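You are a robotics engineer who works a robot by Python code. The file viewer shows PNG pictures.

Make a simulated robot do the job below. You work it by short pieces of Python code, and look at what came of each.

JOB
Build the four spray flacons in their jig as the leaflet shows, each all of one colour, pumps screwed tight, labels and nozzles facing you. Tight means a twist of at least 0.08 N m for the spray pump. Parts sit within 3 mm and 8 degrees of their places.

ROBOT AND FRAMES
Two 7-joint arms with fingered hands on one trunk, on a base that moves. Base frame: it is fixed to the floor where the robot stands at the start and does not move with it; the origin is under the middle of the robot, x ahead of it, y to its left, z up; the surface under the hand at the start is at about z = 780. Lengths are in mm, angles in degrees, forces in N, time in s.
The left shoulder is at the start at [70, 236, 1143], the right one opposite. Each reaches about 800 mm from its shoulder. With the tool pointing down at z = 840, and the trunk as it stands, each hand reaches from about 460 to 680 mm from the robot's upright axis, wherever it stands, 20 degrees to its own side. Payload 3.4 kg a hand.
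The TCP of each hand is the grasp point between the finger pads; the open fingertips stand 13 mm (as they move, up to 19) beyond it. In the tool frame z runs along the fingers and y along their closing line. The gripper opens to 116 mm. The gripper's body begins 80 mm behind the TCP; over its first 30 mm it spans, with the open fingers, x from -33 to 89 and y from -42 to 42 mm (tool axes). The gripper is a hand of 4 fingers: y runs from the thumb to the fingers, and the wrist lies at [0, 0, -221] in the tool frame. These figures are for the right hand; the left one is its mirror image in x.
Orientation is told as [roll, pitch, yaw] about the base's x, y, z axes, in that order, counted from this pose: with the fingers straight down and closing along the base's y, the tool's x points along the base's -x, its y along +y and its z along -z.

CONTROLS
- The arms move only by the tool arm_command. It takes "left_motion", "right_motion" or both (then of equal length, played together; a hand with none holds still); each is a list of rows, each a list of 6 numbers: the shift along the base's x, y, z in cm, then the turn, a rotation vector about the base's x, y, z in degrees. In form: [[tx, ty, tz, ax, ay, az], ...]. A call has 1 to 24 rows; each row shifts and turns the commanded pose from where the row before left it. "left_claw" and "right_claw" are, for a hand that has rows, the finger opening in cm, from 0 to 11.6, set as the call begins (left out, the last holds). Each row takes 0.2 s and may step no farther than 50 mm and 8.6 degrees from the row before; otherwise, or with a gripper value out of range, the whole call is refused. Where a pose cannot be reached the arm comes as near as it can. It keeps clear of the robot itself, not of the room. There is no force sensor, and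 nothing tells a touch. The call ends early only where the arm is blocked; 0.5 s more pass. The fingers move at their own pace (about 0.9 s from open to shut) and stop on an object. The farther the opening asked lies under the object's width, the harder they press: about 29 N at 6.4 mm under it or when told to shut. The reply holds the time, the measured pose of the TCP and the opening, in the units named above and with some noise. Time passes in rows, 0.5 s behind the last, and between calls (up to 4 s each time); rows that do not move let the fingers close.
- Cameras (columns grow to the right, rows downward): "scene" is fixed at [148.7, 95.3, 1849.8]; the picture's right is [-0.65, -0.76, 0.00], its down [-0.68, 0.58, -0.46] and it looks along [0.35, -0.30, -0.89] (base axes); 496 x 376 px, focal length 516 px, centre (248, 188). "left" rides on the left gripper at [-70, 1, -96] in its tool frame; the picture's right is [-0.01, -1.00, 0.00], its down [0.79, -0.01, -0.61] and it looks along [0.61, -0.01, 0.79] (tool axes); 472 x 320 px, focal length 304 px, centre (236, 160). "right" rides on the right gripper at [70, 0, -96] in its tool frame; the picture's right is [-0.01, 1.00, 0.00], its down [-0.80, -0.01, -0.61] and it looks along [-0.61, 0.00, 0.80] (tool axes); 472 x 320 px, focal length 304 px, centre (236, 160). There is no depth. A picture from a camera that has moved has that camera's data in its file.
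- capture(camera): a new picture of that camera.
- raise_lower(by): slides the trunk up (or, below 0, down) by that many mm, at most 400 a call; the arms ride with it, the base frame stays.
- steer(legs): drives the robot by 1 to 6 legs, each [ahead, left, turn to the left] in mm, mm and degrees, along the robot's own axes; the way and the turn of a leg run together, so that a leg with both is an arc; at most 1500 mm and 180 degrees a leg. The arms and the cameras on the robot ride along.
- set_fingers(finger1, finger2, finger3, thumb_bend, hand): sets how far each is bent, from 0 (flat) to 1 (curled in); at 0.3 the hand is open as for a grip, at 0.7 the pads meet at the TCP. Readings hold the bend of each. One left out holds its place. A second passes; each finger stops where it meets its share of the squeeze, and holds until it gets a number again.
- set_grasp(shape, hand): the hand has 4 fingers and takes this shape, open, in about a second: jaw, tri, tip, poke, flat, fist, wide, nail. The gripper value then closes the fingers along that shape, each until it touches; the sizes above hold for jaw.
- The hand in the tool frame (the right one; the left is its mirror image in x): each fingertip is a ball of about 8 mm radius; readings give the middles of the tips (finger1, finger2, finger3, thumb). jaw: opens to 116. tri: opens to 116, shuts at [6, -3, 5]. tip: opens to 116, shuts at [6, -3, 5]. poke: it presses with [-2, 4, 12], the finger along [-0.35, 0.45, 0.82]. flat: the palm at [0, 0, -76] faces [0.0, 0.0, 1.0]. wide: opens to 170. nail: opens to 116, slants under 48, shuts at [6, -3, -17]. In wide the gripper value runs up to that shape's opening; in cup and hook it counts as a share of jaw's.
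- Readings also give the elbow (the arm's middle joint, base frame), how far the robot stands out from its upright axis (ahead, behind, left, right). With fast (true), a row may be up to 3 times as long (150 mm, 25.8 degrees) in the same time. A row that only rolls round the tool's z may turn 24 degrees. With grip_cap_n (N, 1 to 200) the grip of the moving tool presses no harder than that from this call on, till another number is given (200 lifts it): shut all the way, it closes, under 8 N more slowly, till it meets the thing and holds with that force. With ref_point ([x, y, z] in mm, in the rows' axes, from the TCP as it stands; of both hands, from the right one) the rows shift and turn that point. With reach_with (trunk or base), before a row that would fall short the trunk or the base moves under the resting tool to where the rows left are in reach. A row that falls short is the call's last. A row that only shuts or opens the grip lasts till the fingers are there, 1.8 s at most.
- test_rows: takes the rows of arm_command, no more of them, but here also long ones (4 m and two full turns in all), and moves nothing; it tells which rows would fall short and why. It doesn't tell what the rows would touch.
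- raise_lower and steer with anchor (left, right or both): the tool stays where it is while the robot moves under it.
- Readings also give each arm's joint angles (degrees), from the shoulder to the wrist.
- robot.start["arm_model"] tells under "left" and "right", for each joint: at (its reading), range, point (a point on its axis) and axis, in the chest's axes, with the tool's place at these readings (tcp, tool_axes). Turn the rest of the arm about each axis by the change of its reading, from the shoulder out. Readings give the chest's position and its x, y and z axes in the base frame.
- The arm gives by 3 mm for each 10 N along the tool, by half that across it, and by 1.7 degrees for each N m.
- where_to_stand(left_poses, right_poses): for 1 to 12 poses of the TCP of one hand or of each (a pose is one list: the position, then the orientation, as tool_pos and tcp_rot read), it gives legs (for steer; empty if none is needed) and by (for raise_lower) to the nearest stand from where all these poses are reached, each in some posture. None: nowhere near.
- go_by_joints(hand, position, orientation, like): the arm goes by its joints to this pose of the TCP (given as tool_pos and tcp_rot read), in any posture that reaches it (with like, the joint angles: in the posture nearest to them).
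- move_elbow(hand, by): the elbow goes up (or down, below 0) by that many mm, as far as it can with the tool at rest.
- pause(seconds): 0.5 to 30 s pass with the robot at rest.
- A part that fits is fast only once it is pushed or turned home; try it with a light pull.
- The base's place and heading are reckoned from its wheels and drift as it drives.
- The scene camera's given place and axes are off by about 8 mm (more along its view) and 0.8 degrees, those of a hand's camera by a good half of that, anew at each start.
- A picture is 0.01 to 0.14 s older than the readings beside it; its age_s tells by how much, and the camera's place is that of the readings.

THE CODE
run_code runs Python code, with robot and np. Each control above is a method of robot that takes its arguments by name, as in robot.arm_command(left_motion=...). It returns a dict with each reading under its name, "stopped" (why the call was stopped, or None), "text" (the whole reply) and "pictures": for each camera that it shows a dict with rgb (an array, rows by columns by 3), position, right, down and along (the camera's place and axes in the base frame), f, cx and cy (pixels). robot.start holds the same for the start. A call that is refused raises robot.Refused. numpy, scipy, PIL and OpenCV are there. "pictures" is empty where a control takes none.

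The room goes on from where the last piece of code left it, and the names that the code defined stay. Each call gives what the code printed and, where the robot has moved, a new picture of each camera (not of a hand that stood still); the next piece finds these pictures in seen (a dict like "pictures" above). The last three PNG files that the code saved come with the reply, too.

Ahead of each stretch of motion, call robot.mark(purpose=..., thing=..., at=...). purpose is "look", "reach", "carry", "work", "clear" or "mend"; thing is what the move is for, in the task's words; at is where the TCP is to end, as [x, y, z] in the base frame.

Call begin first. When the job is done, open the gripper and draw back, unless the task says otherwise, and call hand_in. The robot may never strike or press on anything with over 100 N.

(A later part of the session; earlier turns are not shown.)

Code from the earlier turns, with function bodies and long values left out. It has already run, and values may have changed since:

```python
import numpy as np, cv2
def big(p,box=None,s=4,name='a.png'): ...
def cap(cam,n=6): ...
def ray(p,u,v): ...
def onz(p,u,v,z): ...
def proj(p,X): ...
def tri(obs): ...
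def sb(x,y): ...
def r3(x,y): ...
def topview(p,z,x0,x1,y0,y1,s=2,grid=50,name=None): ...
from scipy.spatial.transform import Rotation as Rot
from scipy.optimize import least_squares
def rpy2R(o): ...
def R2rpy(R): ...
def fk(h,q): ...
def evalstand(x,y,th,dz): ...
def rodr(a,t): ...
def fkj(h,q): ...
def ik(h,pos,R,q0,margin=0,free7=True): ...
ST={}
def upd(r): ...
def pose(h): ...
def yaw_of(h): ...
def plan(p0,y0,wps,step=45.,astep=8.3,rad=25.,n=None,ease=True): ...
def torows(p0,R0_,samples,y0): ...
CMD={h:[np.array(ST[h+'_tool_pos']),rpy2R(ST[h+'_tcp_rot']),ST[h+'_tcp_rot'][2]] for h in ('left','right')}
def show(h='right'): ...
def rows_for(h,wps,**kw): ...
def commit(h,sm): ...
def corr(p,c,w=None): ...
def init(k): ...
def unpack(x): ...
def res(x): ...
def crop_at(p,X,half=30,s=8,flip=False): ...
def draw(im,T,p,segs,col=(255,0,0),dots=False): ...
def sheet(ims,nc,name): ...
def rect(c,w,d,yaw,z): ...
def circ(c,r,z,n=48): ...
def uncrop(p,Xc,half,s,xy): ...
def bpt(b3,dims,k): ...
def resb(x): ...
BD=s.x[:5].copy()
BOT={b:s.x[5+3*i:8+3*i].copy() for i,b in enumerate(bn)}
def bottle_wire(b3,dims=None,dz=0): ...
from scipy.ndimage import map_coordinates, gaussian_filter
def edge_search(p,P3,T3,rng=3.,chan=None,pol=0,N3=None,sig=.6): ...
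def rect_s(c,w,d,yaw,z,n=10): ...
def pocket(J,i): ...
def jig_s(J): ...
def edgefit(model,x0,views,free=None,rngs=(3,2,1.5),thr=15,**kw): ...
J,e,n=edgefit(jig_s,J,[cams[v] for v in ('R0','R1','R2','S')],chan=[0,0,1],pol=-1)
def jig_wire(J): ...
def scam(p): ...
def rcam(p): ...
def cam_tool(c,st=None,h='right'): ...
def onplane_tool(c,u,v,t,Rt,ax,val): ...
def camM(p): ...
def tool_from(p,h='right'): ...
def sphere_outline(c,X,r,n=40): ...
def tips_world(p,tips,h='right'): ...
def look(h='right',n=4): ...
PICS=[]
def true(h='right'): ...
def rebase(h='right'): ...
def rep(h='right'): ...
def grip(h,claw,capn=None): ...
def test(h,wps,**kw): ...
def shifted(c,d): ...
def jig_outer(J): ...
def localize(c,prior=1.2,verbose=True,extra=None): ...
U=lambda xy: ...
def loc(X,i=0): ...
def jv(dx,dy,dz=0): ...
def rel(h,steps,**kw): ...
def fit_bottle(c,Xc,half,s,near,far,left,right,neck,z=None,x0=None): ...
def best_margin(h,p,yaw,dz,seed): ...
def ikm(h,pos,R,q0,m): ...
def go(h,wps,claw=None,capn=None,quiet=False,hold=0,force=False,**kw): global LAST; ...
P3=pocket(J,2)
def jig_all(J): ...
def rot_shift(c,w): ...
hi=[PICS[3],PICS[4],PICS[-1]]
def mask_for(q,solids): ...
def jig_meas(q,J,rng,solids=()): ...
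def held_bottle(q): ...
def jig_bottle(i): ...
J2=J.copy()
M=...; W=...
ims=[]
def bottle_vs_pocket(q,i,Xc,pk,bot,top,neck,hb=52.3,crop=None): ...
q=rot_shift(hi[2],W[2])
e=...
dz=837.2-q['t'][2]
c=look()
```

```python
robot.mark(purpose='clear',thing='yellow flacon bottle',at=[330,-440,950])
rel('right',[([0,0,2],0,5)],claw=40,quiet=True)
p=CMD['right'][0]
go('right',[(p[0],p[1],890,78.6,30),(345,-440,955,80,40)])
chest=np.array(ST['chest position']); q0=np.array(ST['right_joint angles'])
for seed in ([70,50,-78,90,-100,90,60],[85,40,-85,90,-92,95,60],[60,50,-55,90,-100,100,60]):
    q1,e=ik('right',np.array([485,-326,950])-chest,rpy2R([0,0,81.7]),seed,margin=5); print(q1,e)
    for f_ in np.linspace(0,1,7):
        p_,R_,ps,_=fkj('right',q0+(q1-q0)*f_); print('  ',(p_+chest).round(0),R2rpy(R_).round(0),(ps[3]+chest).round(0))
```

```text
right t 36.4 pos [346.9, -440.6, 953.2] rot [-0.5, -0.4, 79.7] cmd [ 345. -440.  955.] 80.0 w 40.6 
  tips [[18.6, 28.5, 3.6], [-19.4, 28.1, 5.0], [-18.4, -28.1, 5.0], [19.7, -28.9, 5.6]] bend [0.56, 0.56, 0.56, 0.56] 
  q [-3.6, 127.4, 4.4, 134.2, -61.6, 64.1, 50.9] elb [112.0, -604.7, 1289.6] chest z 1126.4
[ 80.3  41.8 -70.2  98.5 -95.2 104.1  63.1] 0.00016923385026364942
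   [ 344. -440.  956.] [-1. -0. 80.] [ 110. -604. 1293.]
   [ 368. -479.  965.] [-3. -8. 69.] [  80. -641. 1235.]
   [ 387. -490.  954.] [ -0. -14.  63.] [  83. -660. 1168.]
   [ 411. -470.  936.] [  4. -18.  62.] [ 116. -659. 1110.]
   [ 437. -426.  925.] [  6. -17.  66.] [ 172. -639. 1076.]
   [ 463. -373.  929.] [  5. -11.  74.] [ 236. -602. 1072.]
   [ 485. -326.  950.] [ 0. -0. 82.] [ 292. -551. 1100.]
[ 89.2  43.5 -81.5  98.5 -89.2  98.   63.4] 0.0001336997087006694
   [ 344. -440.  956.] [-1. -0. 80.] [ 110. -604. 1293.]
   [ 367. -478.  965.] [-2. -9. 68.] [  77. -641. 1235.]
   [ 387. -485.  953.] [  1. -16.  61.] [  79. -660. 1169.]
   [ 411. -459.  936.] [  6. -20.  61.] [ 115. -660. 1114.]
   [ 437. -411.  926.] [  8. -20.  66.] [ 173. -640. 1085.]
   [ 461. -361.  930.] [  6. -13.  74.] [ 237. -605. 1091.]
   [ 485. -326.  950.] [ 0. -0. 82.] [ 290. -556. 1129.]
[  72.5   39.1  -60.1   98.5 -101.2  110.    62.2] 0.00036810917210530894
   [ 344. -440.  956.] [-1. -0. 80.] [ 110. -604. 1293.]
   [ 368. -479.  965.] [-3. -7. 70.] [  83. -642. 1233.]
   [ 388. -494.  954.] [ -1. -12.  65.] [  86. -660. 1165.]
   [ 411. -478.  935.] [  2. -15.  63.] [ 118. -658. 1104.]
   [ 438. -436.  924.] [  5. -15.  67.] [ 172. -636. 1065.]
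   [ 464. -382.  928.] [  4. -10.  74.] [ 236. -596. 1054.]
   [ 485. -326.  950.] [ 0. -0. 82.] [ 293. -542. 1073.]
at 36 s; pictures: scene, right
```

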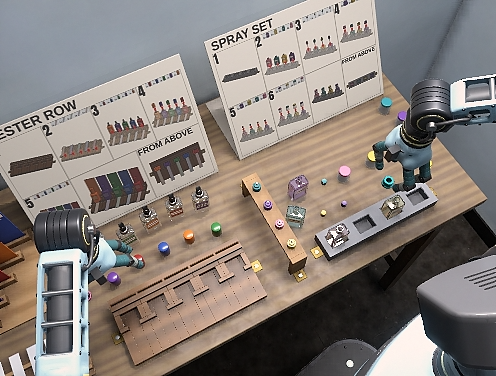

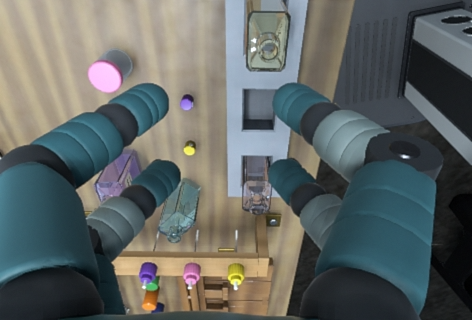

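```python
cA=look(n=8)
robot.mark(purpose='reach',thing='purple flacon bottle',at=[490,-322,829])
r=upd(robot.go_by_joints(hand='right',position=[490.6,-323,915],orientation=[0,0,81.7],like=[84,44,-78,97,-95,95,63]))
print(r['text'].split('clock:')[0])
CMD['right']=[np.array([490.6,-323,915]),rpy2R([0,0,81.7]),81.7]; show(); rep()
cB=look(n=8)
go('right',[(490.6,-323,872,81.7)],step=22); rep()
c=look()
Xc=np.r_[BOT['pur'][:2],820]
im,T=crop_at(c,Xc,80,6);draw(im,T,c,bottle_wire(BOT['pur']));sheet([im],1,'a.png'); big(cB,None,3,'b.png'); big(cA,None,3,'c.png')
```

```text
right t 39.2 pos [490.3, -322.2, 914.2] rot [0.0, 0.2, 81.6] cmd [ 490.6 -323.   915. ] 81.7 w 40.6 
  tips [[18.6, 28.5, 3.6], [-19.4, 28.1, 5.0], [-18.4, -28.1, 5.0], [19.7, -28.9, 5.6]] bend [0.56, 0.56, 0.56, 0.56] 
  q [83.3, 42.6, -79.7, 98.3, -94.4, 96.5, 63.7] elb [290.0, -555.2, 1103.8] chest z 1127.4
  true [ 490.2 -320.8  914.7] err [-0.4   2.15 -0.31] ang [-0.06  0.34 -0.23]
right t 40.3 pos [489.4, -322.9, 871.3] rot [0.0, 0.1, 81.5] cmd [ 490.6 -323.   872. ] 81.7 w 40.6 
  tips [[18.6, 28.5, 3.6], [-19.4, 28.1, 5.0], [-18.4, -28.1, 5.0], [19.7, -28.9, 5.6]] bend [0.56, 0.56, 0.56, 0.56] 
  q [79.1, 42.9, -82.0, 98.2, -98.1, 91.8, 63.3] elb [287.0, -553.5, 1089.6] chest z 1127.4
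  true [ 488.9 -322.   872. ] err [-1.65  0.96 -0.03] ang [-0.08  0.27 -0.23]
at 40 s; pictures: scene, right, a.png, b.png, c.png
```

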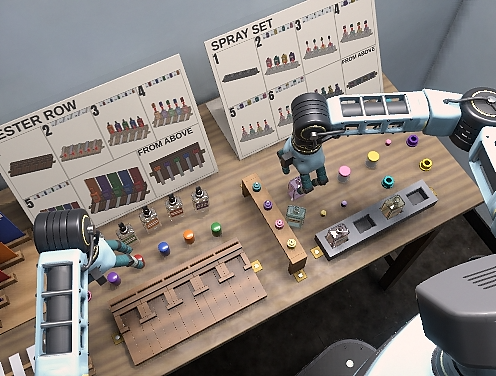

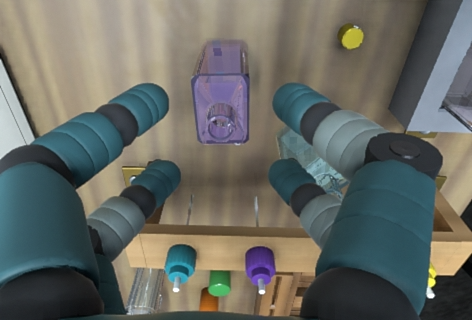

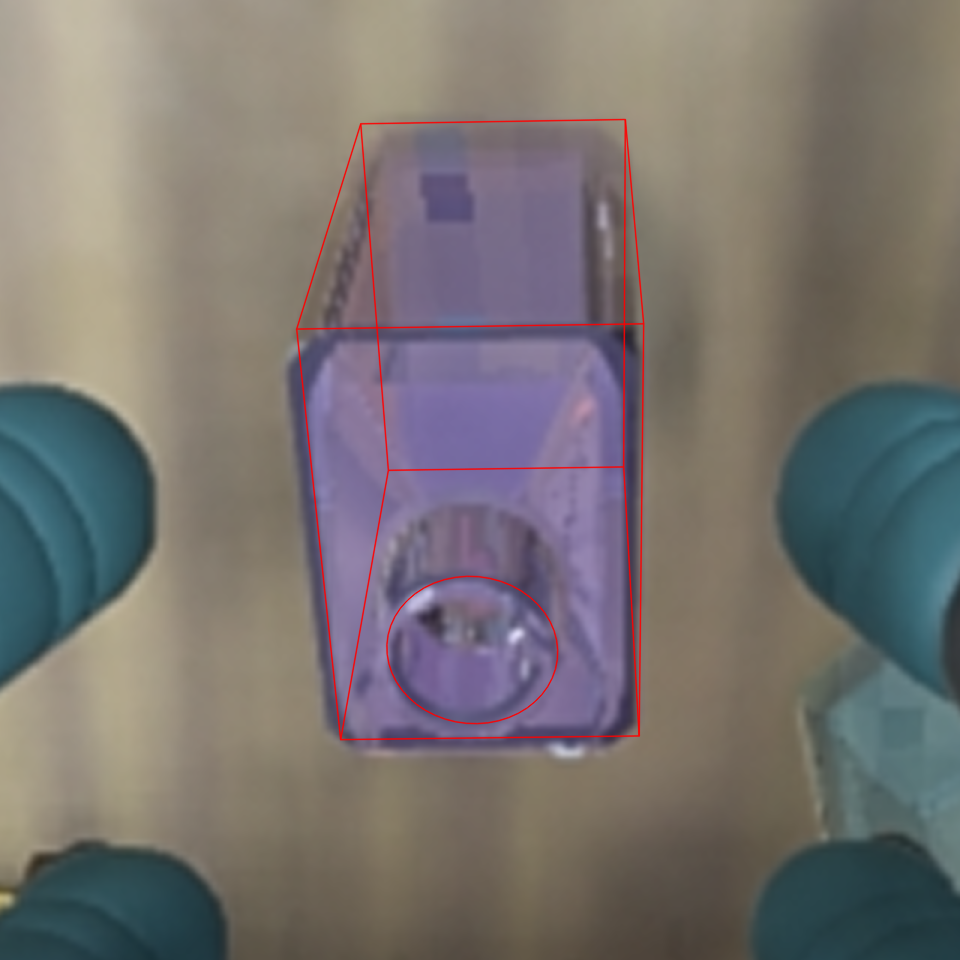

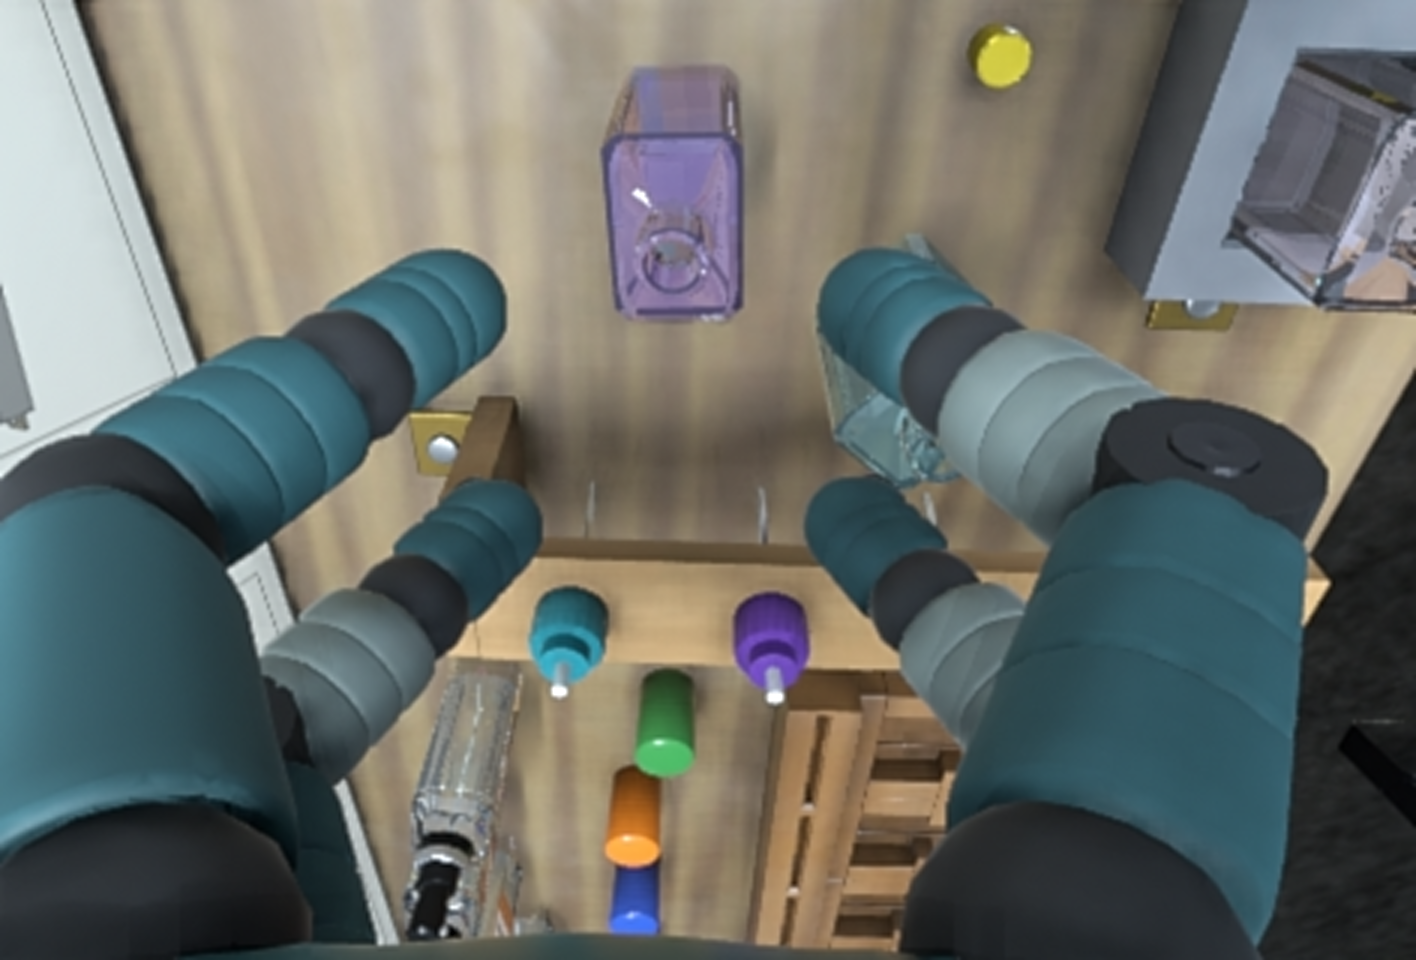

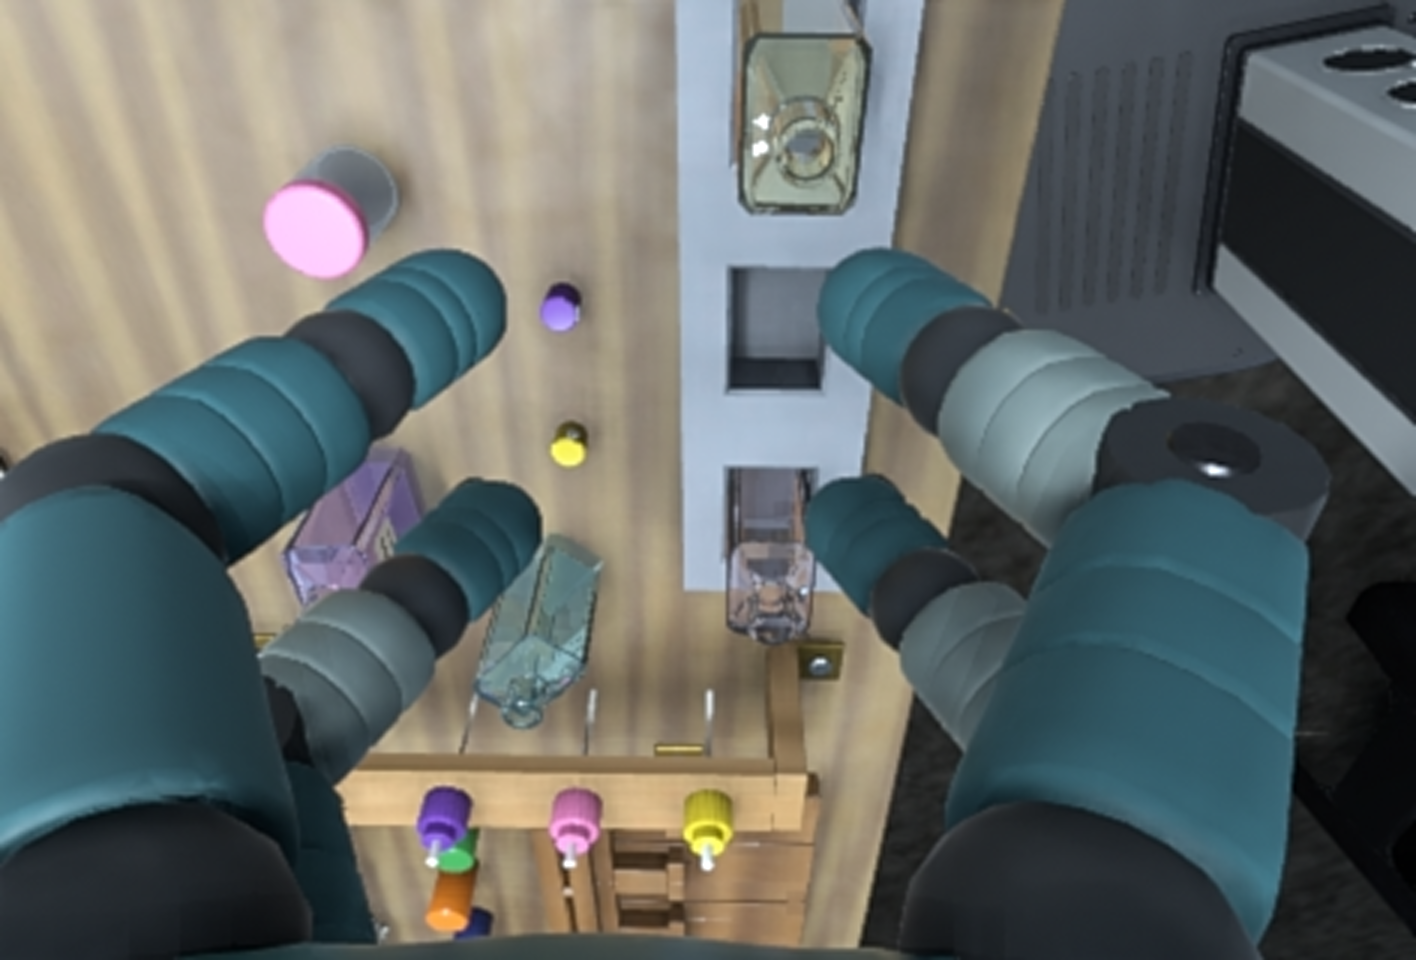

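```python
b=fit_bottle(c,Xc,80,6,[(330,329),(605,326)],[(370,748),(600,746)],[(288,370),(328,725)],[(637,355),(637,715)],(468,648),x0=BOT['pur'])
a=np.radians(b[2]); d=b[:2]+.7*np.array([-np.sin(a),np.cos(a)])-c['t'][:2]; print(d); BOT['pur']=b
dz=830-(c['t'][2]+ST['right_tool_pos'][2])/2
rel('right',[([d[0],d[1],-8],b[2]+90-R2rpy(c['Rt'])[2],10),([0,0,dz+8],0,16)],rad=4); rep()
c1=look()
sheet([cv2.resize(x['rgb'][20:250,110:340],None,fx=3,fy=3,interpolation=cv2.INTER_CUBIC) for x in (c1,PICS[1])],2,'a.png')
```

```text
bottle [ 491.3 -321.9] yaw [-8.5 -8.5 -8.2 -7.7] -8.1 size 27.5 39.0 neck [ 490.8 -322.7]
[2.5 0.8]
right t 41.6 pos [492.7, -320.9, 830.7] rot [0.0, 0.2, 81.9] cmd [ 493.1 -322.2  830.4] 82.1 w 40.6 
  tips [[18.6, 28.5, 3.6], [-19.4, 28.1, 5.0], [-18.4, -28.1, 5.0], [19.7, -28.9, 5.6]] bend [0.56, 0.56, 0.56, 0.56] 
  q [75.4, 41.7, -84.1, 95.7, -101.4, 87.4, 61.9] elb [287.8, -549.4, 1072.9] chest z 1127.4
  true [ 491.7 -321.   829.1] err [-1.4   1.21 -1.27] ang [ 0.08  0.41 -0.16]
at 42 s; pictures: scene, right, a.png
```

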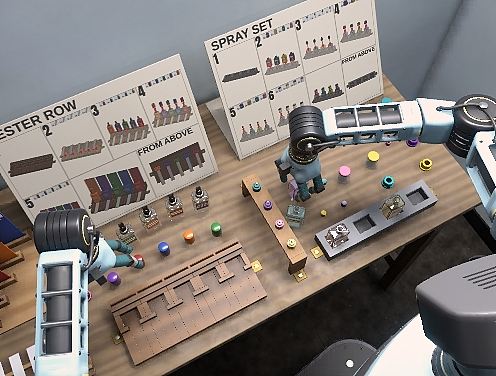

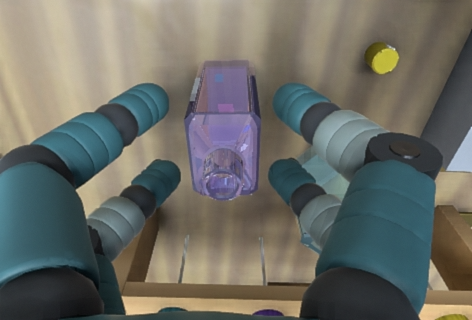

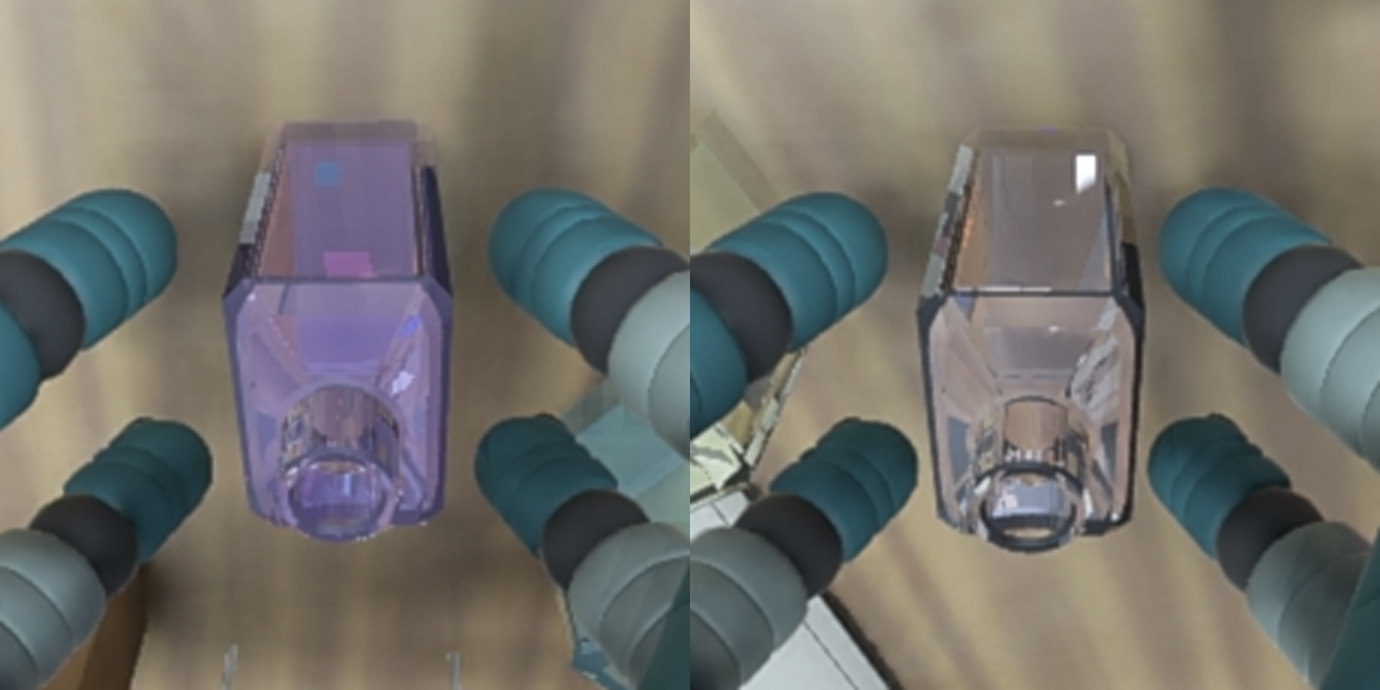

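```python
grip('right',0,15)
p=CMD['right'][0]; P4=pocket(J,3)
robot.mark(purpose='carry',thing='purple flacon bottle',at=[303,-516,837])
go('right',[(p[0],p[1]-2,882,CMD['right'][2],25),(372,-512,888,79,45),(P4[0],P4[1]-1.5,884,78.6,35),(P4[0],P4[1]-1.5,867,78.6,12)],rad=35); rep()
def locJ(c,solids,rot=True,w0=None,verbose=True,rngs=(7,3,1.5)):
    w=np.zeros(6) if w0 is None else np.r_[w0,0,0,0]; P=jig_all(J)[0]
    for rng in rngs:
        q=rot_shift(c,w); uv,n,ok=jig_meas(q,J,rng,solids(q) if callable(solids) else solids)
        f=lambda w:np.r_[((proj(rot_shift(c,w),P)-uv)*n).sum(1)[ok]/.6,w/[1.5,1.5,1.2,.08,.08,.08]]
        s=least_squares(f,w,loss='soft_l1'); w=s.x
    if verbose: print('locJ',np.array2string(w,precision=2),ok.sum(),np.median(np.abs(s.fun[:-6])*.6).round(2),rot_shift(c,w)['t'])
    return rot_shift(c,w)
c=look(); cl=locJ(c,lambda q:[held_bottle(q),jig_bottle(0),jig_bottle(2)])
Xc=np.r_[P4,830]
im,T=crop_at(c,Xc,115,5);draw(im,T,cl,jig_wire(J),dots=True);sheet([im],1,'a.png')
```

```text
right t 42.8 pos [492.9, -320.9, 830.4] rot [0.0, 0.2, 81.9] cmd [ 493.1 -322.2  830.4] 82.1 w 23.2 
  tips [[18.8, 20.9, 3.6], [-18.7, 18.6, 4.9], [-18.8, -17.6, 3.5], [18.3, -17.3, 4.1]] bend [0.61, 0.63, 0.64, 0.62] 
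  q [75.4, 41.7, -84.1, 95.7, -101.4, 87.4, 61.9] elb [287.8, -549.4, 1072.9] chest z 1127.4
right t 45.5 pos [302.5, -518.3, 866.7] rot [0.2, -0.1, 78.9] cmd [ 302.8 -517.8  867. ] 78.6 w 23.5 
  tips [[18.4, 20.2, 4.3], [-19.1, 17.3, 4.1], [-18.6, -15.6, 3.7], [18.5, -18.3, 3.9]] bend [0.62, 0.64, 0.65, 0.62] 
  q [74.9, 103.7, -85.0, 137.1, -94.6, 80.7, 45.2] elb [37.1, -662.1, 1142.1] chest z 1128.3
  true [ 302.2 -516.2  865.9] err [-0.59  1.53 -1.06] ang [ 0.17 -0.03  0.17]
locJ [-0.44 -0.59  1.66 -0.07  0.    0.02] 287 0.12 [ 301.7 -516.8  867.6]
at 45 s; pictures: scene, right, a.png
```

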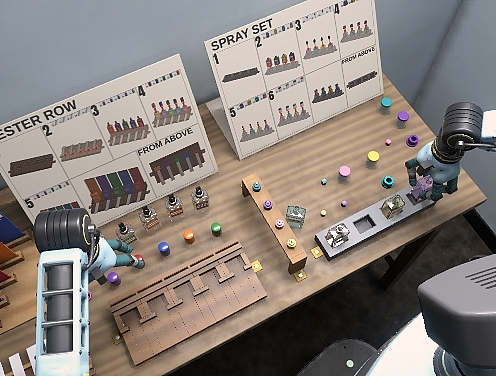

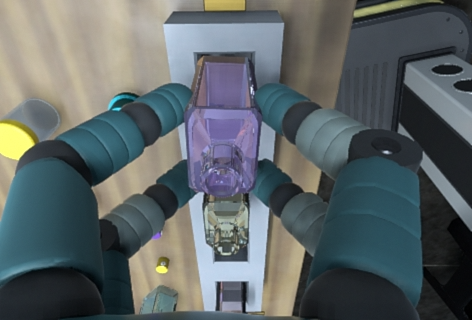

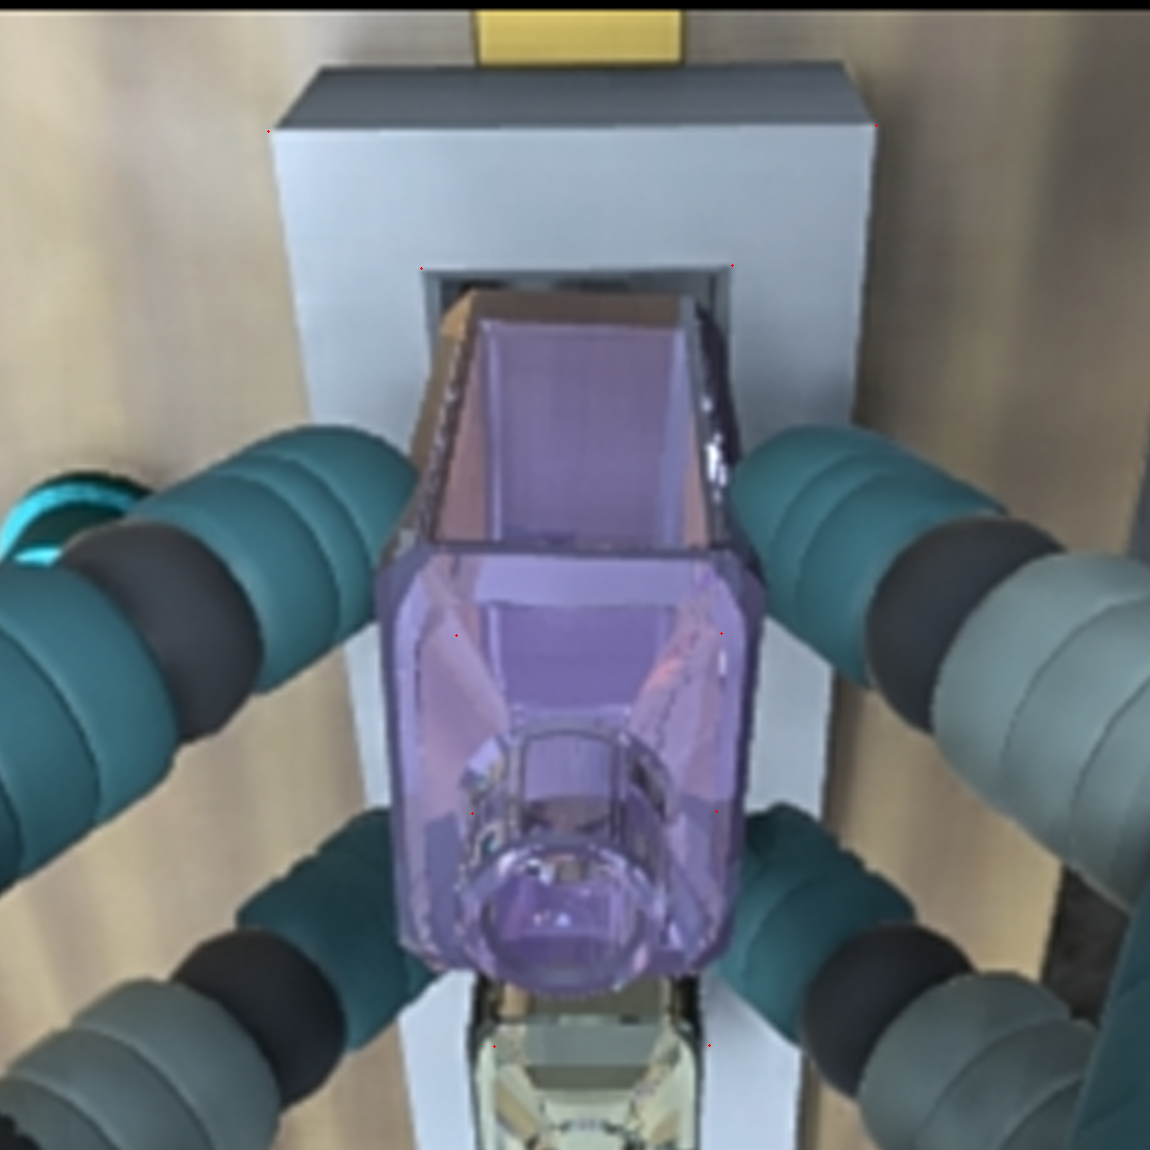

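```python
e=bottle_vs_pocket(cl,3,Xc,[(423,271),(732,267)],[(468,291),(693,296)],[(415,542),(722,548)],(563,918),crop=c)
U=lambda xy:uncrop(c,Xc,115,5,xy)
def yaw_err(q,U,i,line,z):
    a,b=[loc(onz(q,*U(xy),z),i) for xy in line]; d=a-b; return np.degrees(np.arctan2(d[1],d[0]))
ye=yaw_err(cl,U,3,[(415,542),(722,548)],cl['t'][2]+3.3); print(ye)
dz=837.2-cl['t'][2]
rel('right',[(jv(-e[0],-e[1],-4),-ye,8),([0,0,dz+4-2.5],0,8)],rad=2,ease=False); rep()
c=look(); cl=locJ(c,lambda q:[held_bottle(q),jig_bottle(0),jig_bottle(2)])
sheet([cv2.resize(x['rgb'][0:260,110:340],None,fx=3,fy=3,interpolation=cv2.INTER_CUBIC) for x in (PICS[5],c)],2,'a.png')
```

```text
pocket width 32.3 o [-0.1  0.2] bottom centre [-0.7 -3.8] top centre [-1.5 -5.4] neck [-1.  -5.8]
-1.8039778923236385
right t 47.0 pos [303.6, -515.0, 836.2] rot [0.2, 0.1, 80.3] cmd [ 304.2 -514.1  834.1] 80.4 w 24.2 
  tips [[18.4, 20.2, 4.3], [-19.6, 16.3, 2.9], [-18.6, -15.6, 3.7], [18.5, -18.3, 3.9]] bend [0.62, 0.65, 0.65, 0.62] 
  q [71.1, 101.0, -88.2, 135.5, -99.6, 76.0, 45.6] elb [50.1, -662.1, 1135.3] chest z 1128.3
  true [ 302.2 -512.2  836.6] err [-1.97  1.97  2.45] ang [ 0.15  0.12 -0.13]
locJ [ 0.43 -0.44  0.18 -0.07  0.03 -0.04] 241 0.13 [ 302.7 -512.6  836.7]
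at 47 s; pictures: scene, right, a.png
```

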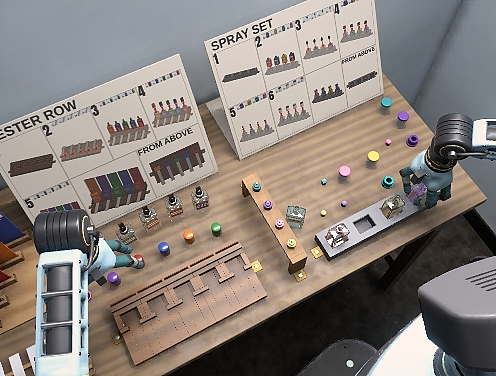

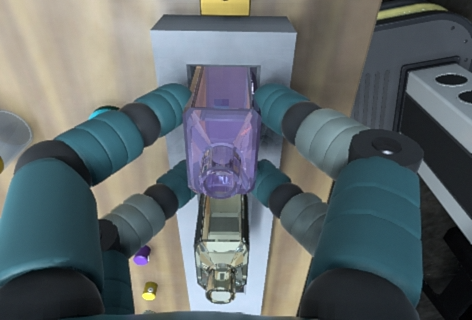

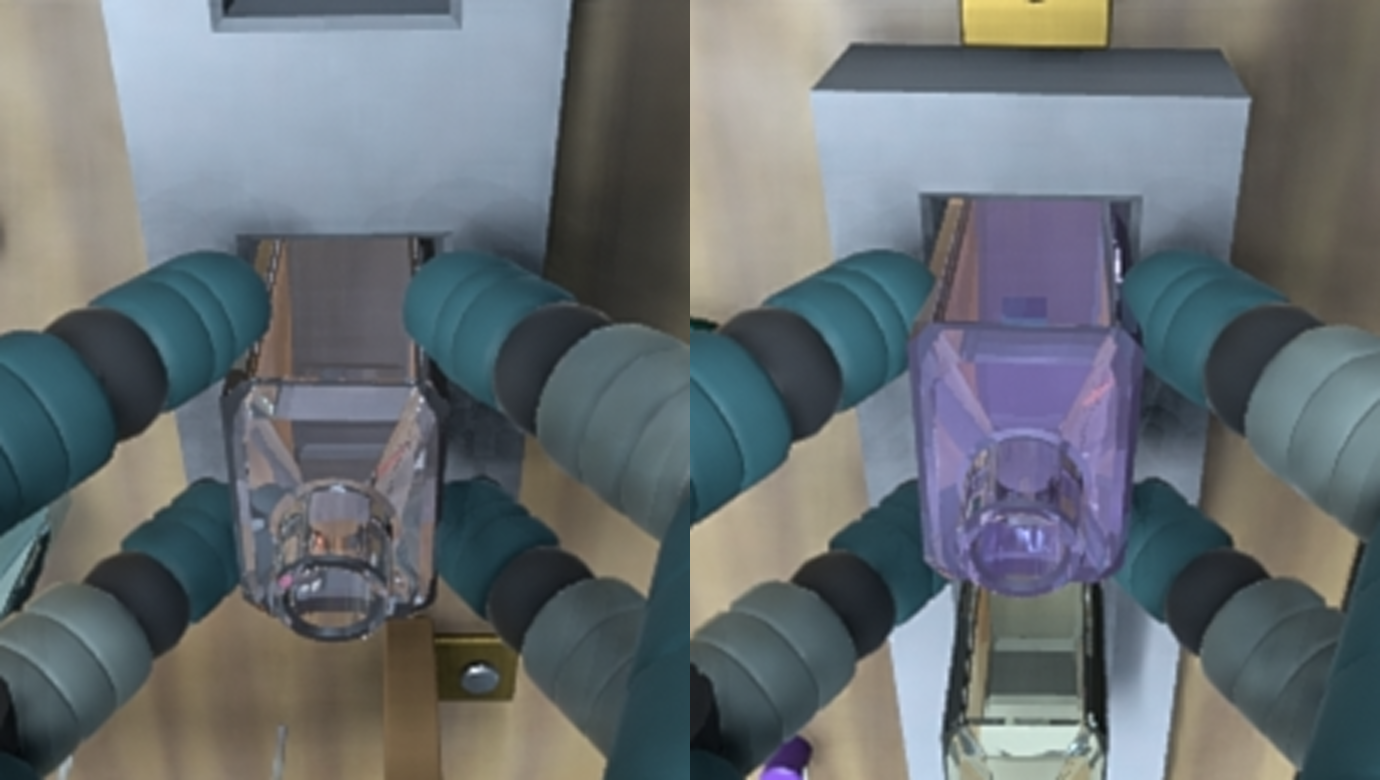

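```python
qq=locJ(PICS[-2],lambda q:[held_bottle(q),jig_bottle(0),jig_bottle(2)]); U=lambda xy:uncrop(PICS[-2],np.r_[P4,830],115,5,xy)
for z in (774,775,776,777,778): print(z,loc(onz(qq,*U((322,67)),z),3),loc(onz(qq,*U((843,61)),z),3))
def toolx(yaw): a=np.radians(yaw); return np.array([-np.cos(a),-np.sin(a)])
robot.mark(purpose='clear',thing='purple flacon bottle',at=[303,-514,890])
rel('right',[([0,0,2],0,5)],claw=38,quiet=True)
p=CMD['right'][0]; tg=BOT['teal'][:2]+19*toolx(78.6)
robot.mark(purpose='reach',thing='teal flacon bottle',at=[436,-286,855])
go('right',[(p[0],p[1],900,80,32),(tg[0],tg[1],902,78.6,48),(tg[0],tg[1],885,78.6,15)],rad=20); rep()
c=look()
Xc=np.r_[BOT['teal'][:2],820]
im,T=crop_at(c,Xc,80,6);draw(im,T,c,bottle_wire(BOT['teal']),dots=True);sheet([im],1,'a.png')
```

```text
locJ [-0.44 -0.59  1.66 -0.07  0.    0.02] 287 0.12 [ 301.7 -516.8  867.6]
774 [ 29.6 -35.6] [-30.1 -35.6]
775 [ 29.4 -35.8] [-30.  -35.8]
776 [ 29.2 -36. ] [-29.8 -36. ]
777 [ 29.  -36.2] [-29.7 -36.2]
778 [ 28.8 -36.4] [-29.6 -36.4]
right t 50.5 pos [436.2, -284.8, 885.4] rot [0.0, 0.3, 78.6] cmd [ 436.1 -286.2  885. ] 78.6 w 37.9 
  tips [[18.8, 27.9, 5.1], [-18.7, 27.4, 5.7], [-18.9, -26.7, 5.0], [17.4, -26.9, 5.1]] bend [0.57, 0.57, 0.57, 0.57] 
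  q [79.9, 42.5, -81.7, 110.6, -96.7, 94.1, 78.7] elb [289.4, -553.2, 1091.8] chest z 1124.8
  true [ 434.8 -284.4  885.2] err [-1.24  1.8   0.24] ang [-0.09  0.38  0.12]
at 51 s; pictures: scene, right, a.png
```

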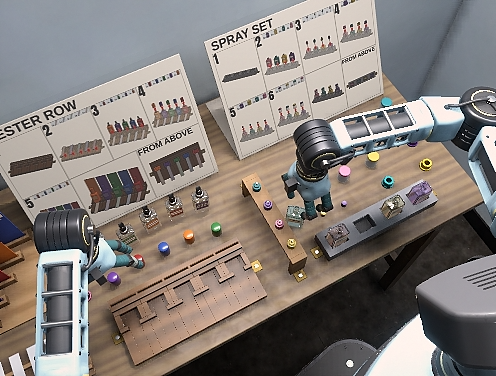

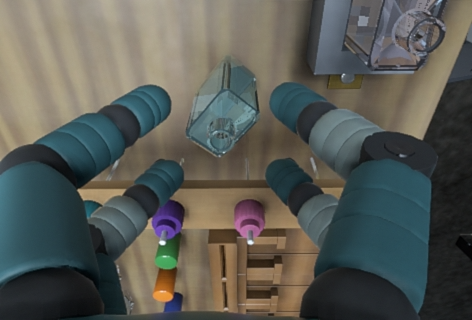

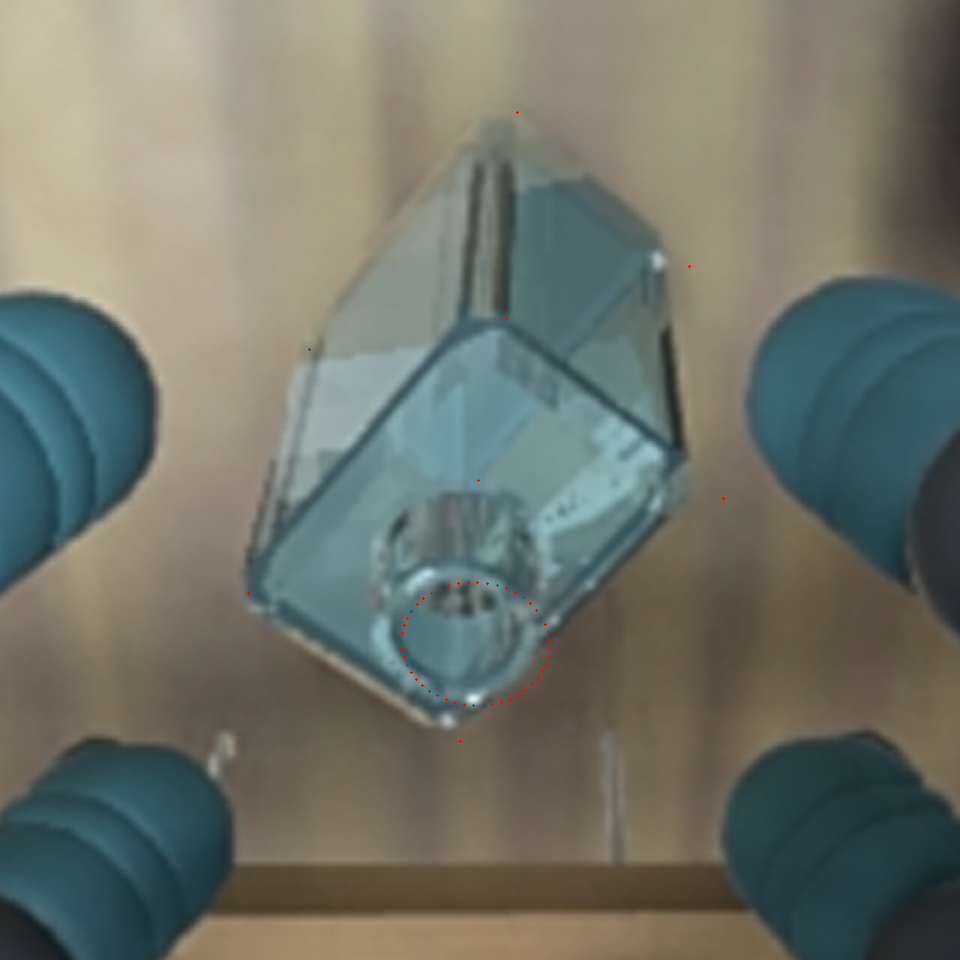

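```python
ZT=774.3; BD[2]=ZT
b=fit_bottle(c,Xc,80,6,[(510,318),(682,458)],[(262,610),(425,724)],[(258,560),(458,322)],[(688,505),(470,715)],(458,633),x0=BOT['teal'])
nk=onz(c,*uncrop(c,Xc,80,6,(458,633)),BD[4]); BOT['teal']=b
tg=(nk[:2]+b[:2])/2+19*toolx(78.6); d=tg-c['t'][:2]; print(d)
dz=854.5-(c['t'][2]+ST['right_tool_pos'][2])/2
rel('right',[([d[0],d[1],-6],0,10),([0,0,dz+6],0,13)],rad=3,claw=28); rep()
c1=look()
Xc=np.r_[nk[:2],838]
im,T=crop_at(c1,Xc,80,6);draw(im,T,c1,bottle_wire(BOT['teal'])+[np.array([c1['t']+c1['Rt']@[-19,y,12] for y in np.arange(-14,15,2)])],dots=True);sheet([im],1,'a.png')
```

```text
bottle [ 441.1 -269. ] yaw [-53.1 -53.9 -51.2 -52.8] -52.5 size 27.4 39.1 neck [ 441.  -269.1]
[ 2.5 -3.3]
right t 51.9 pos [437.0, -290.4, 855.1] rot [0.1, 0.2, 78.6] cmd [ 438.5 -289.5  854.2] 78.6 w 29.5 
  tips [[19.1, 21.0, 3.8], [-18.6, 21.5, 3.7], [-18.2, -22.0, 4.3], [17.4, -21.8, 4.4]] bend [0.61, 0.61, 0.61, 0.59] 
  q [76.8, 43.1, -83.7, 109.6, -100.0, 90.7, 77.2] elb [283.5, -555.1, 1080.3] chest z 1125.1
  true [ 436.7 -288.6  855.5] err [-1.88  0.83  1.33] ang [-0.06  0.16  0.19]
at 52 s; pictures: scene, right, a.png
```

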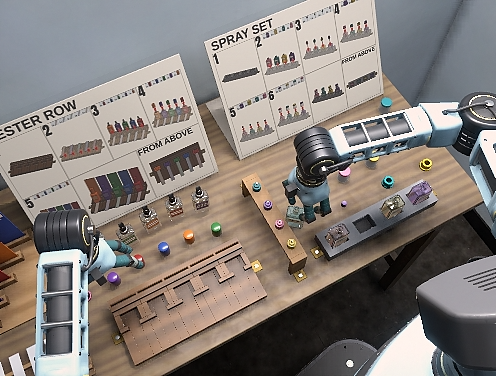

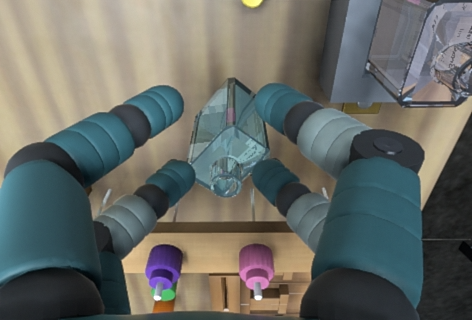

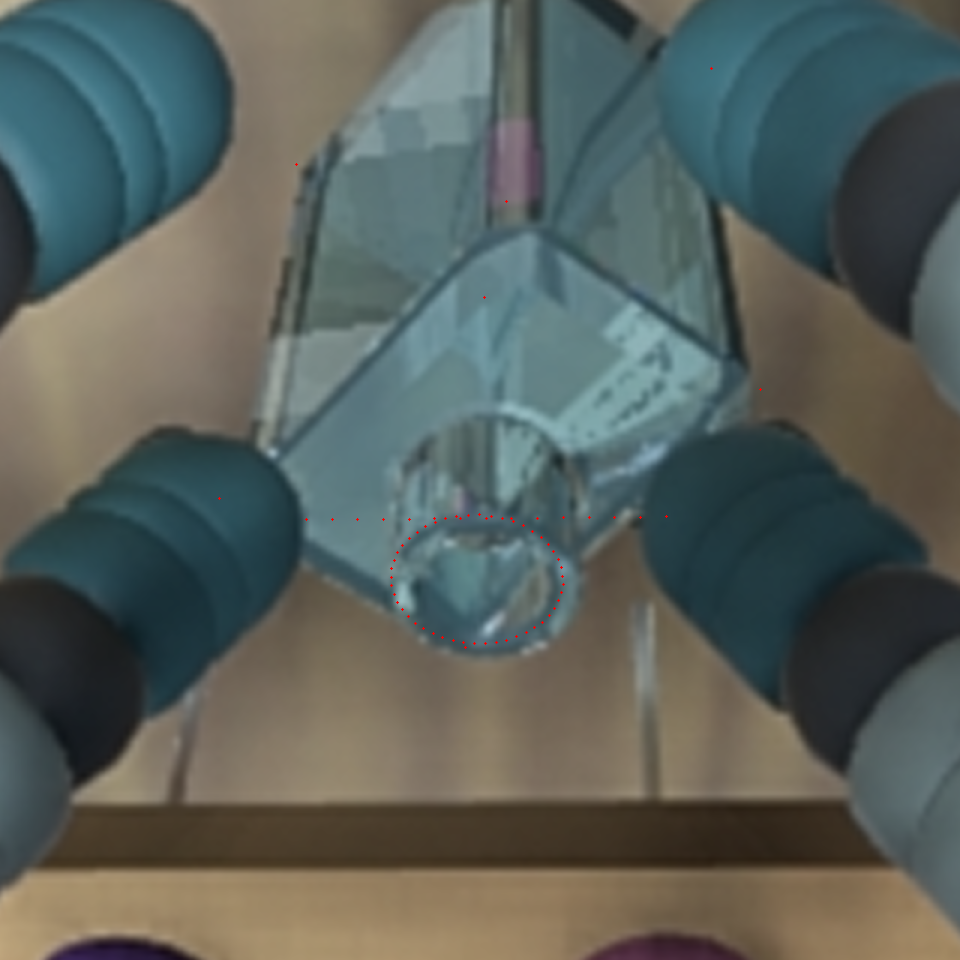

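```python
grip('right',7,15)
c2=look()
robot.mark(purpose='carry',thing='teal flacon bottle',at=[331,-376,862])
rel('right',[([0,-2,20],0,10)])
c=look()
sheet([cv2.resize(x['rgb'][20:250,110:340],None,fx=3,fy=3,interpolation=cv2.INTER_CUBIC) for x in (c2,c)],2,'a.png')
```

```text
right t 57.1 pos [438.0, -290.4, 853.7] rot [0.0, 0.3, 78.6] cmd [ 438.5 -289.5  854.2] 78.6 w 18.9 
  tips [[19.3, 2.7, -1.7], [-19.8, 13.6, 3.5], [-18.7, -12.5, 2.5], [17.7, -10.1, 0.3]] bend [0.74, 0.67, 0.67, 0.65] 
  q [76.8, 43.2, -83.8, 109.7, -100.3, 90.6, 77.3] elb [282.8, -557.8, 1080.1] chest z 1126.7
right t 58.9 pos [437.8, -289.8, 872.5] rot [0.0, 0.3, 78.6] cmd [ 438.5 -291.5  874.2] 78.6 w 18.9 
  tips [[19.3, 2.7, -1.7], [-19.8, 13.6, 3.5], [-18.7, -12.5, 2.5], [17.7, -10.1, 0.3]] bend [0.74, 0.67, 0.67, 0.65] 
  q [78.5, 43.4, -82.3, 110.4, -98.2, 92.8, 77.6] elb [283.9, -555.7, 1089.7] chest z 1126.7
at 59 s; pictures: scene, right, a.png
```

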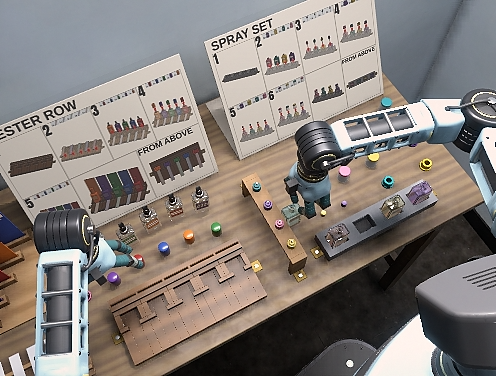

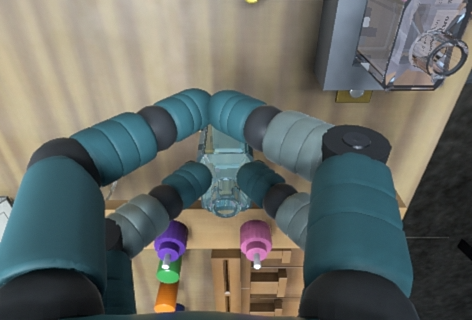

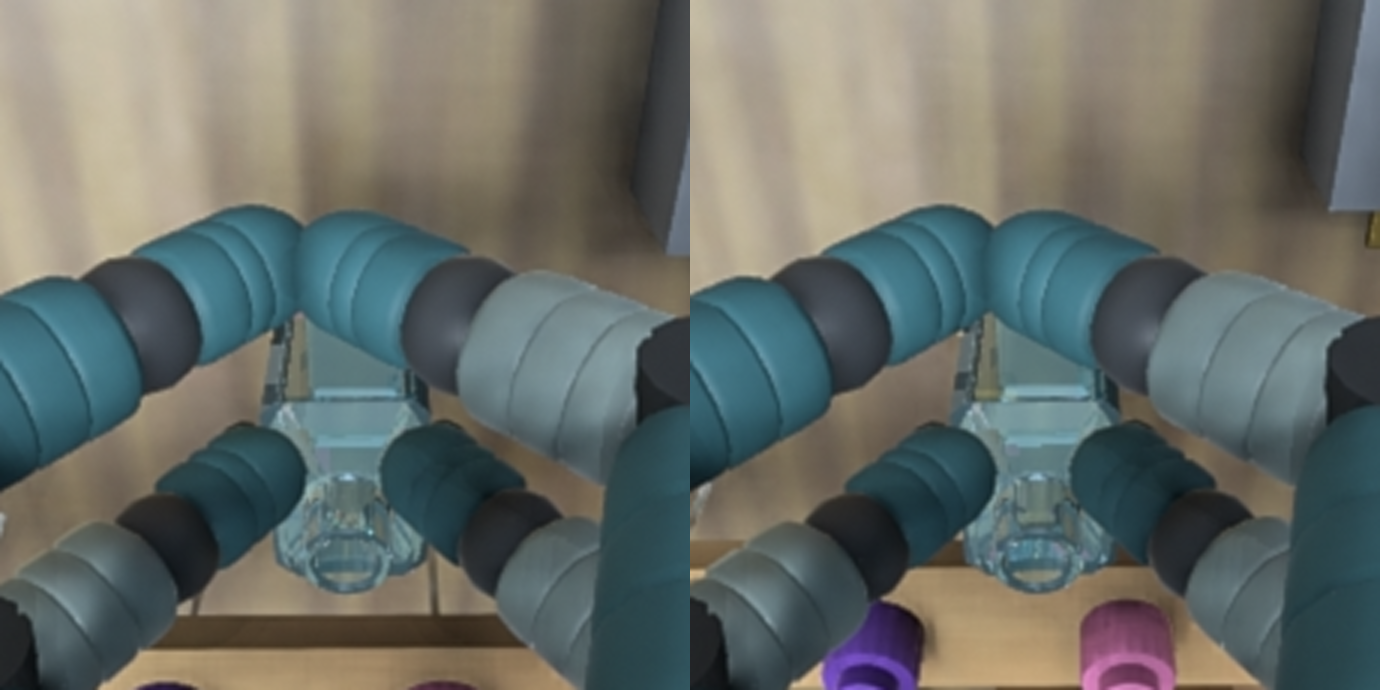

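```python
S=scam(cap('scene',8))
a=cv2.resize(c['rgb'][90:250,145:305],None,fx=6,fy=6,interpolation=cv2.INTER_CUBIC)
a=np.clip(255*(a/255.)**.7,0,255).astype(np.uint8)
b_,T=crop_at(S,[440,-268,840],40,12)
draw(b_,T,S,[sphere_outline(S,X_,8) for X_ in tips_world(c['raw'],ST['right_fingertips'])],dots=True)
sheet([a,b_],2,'a.png')
```

```text
at 62 s; pictures: a.png
```

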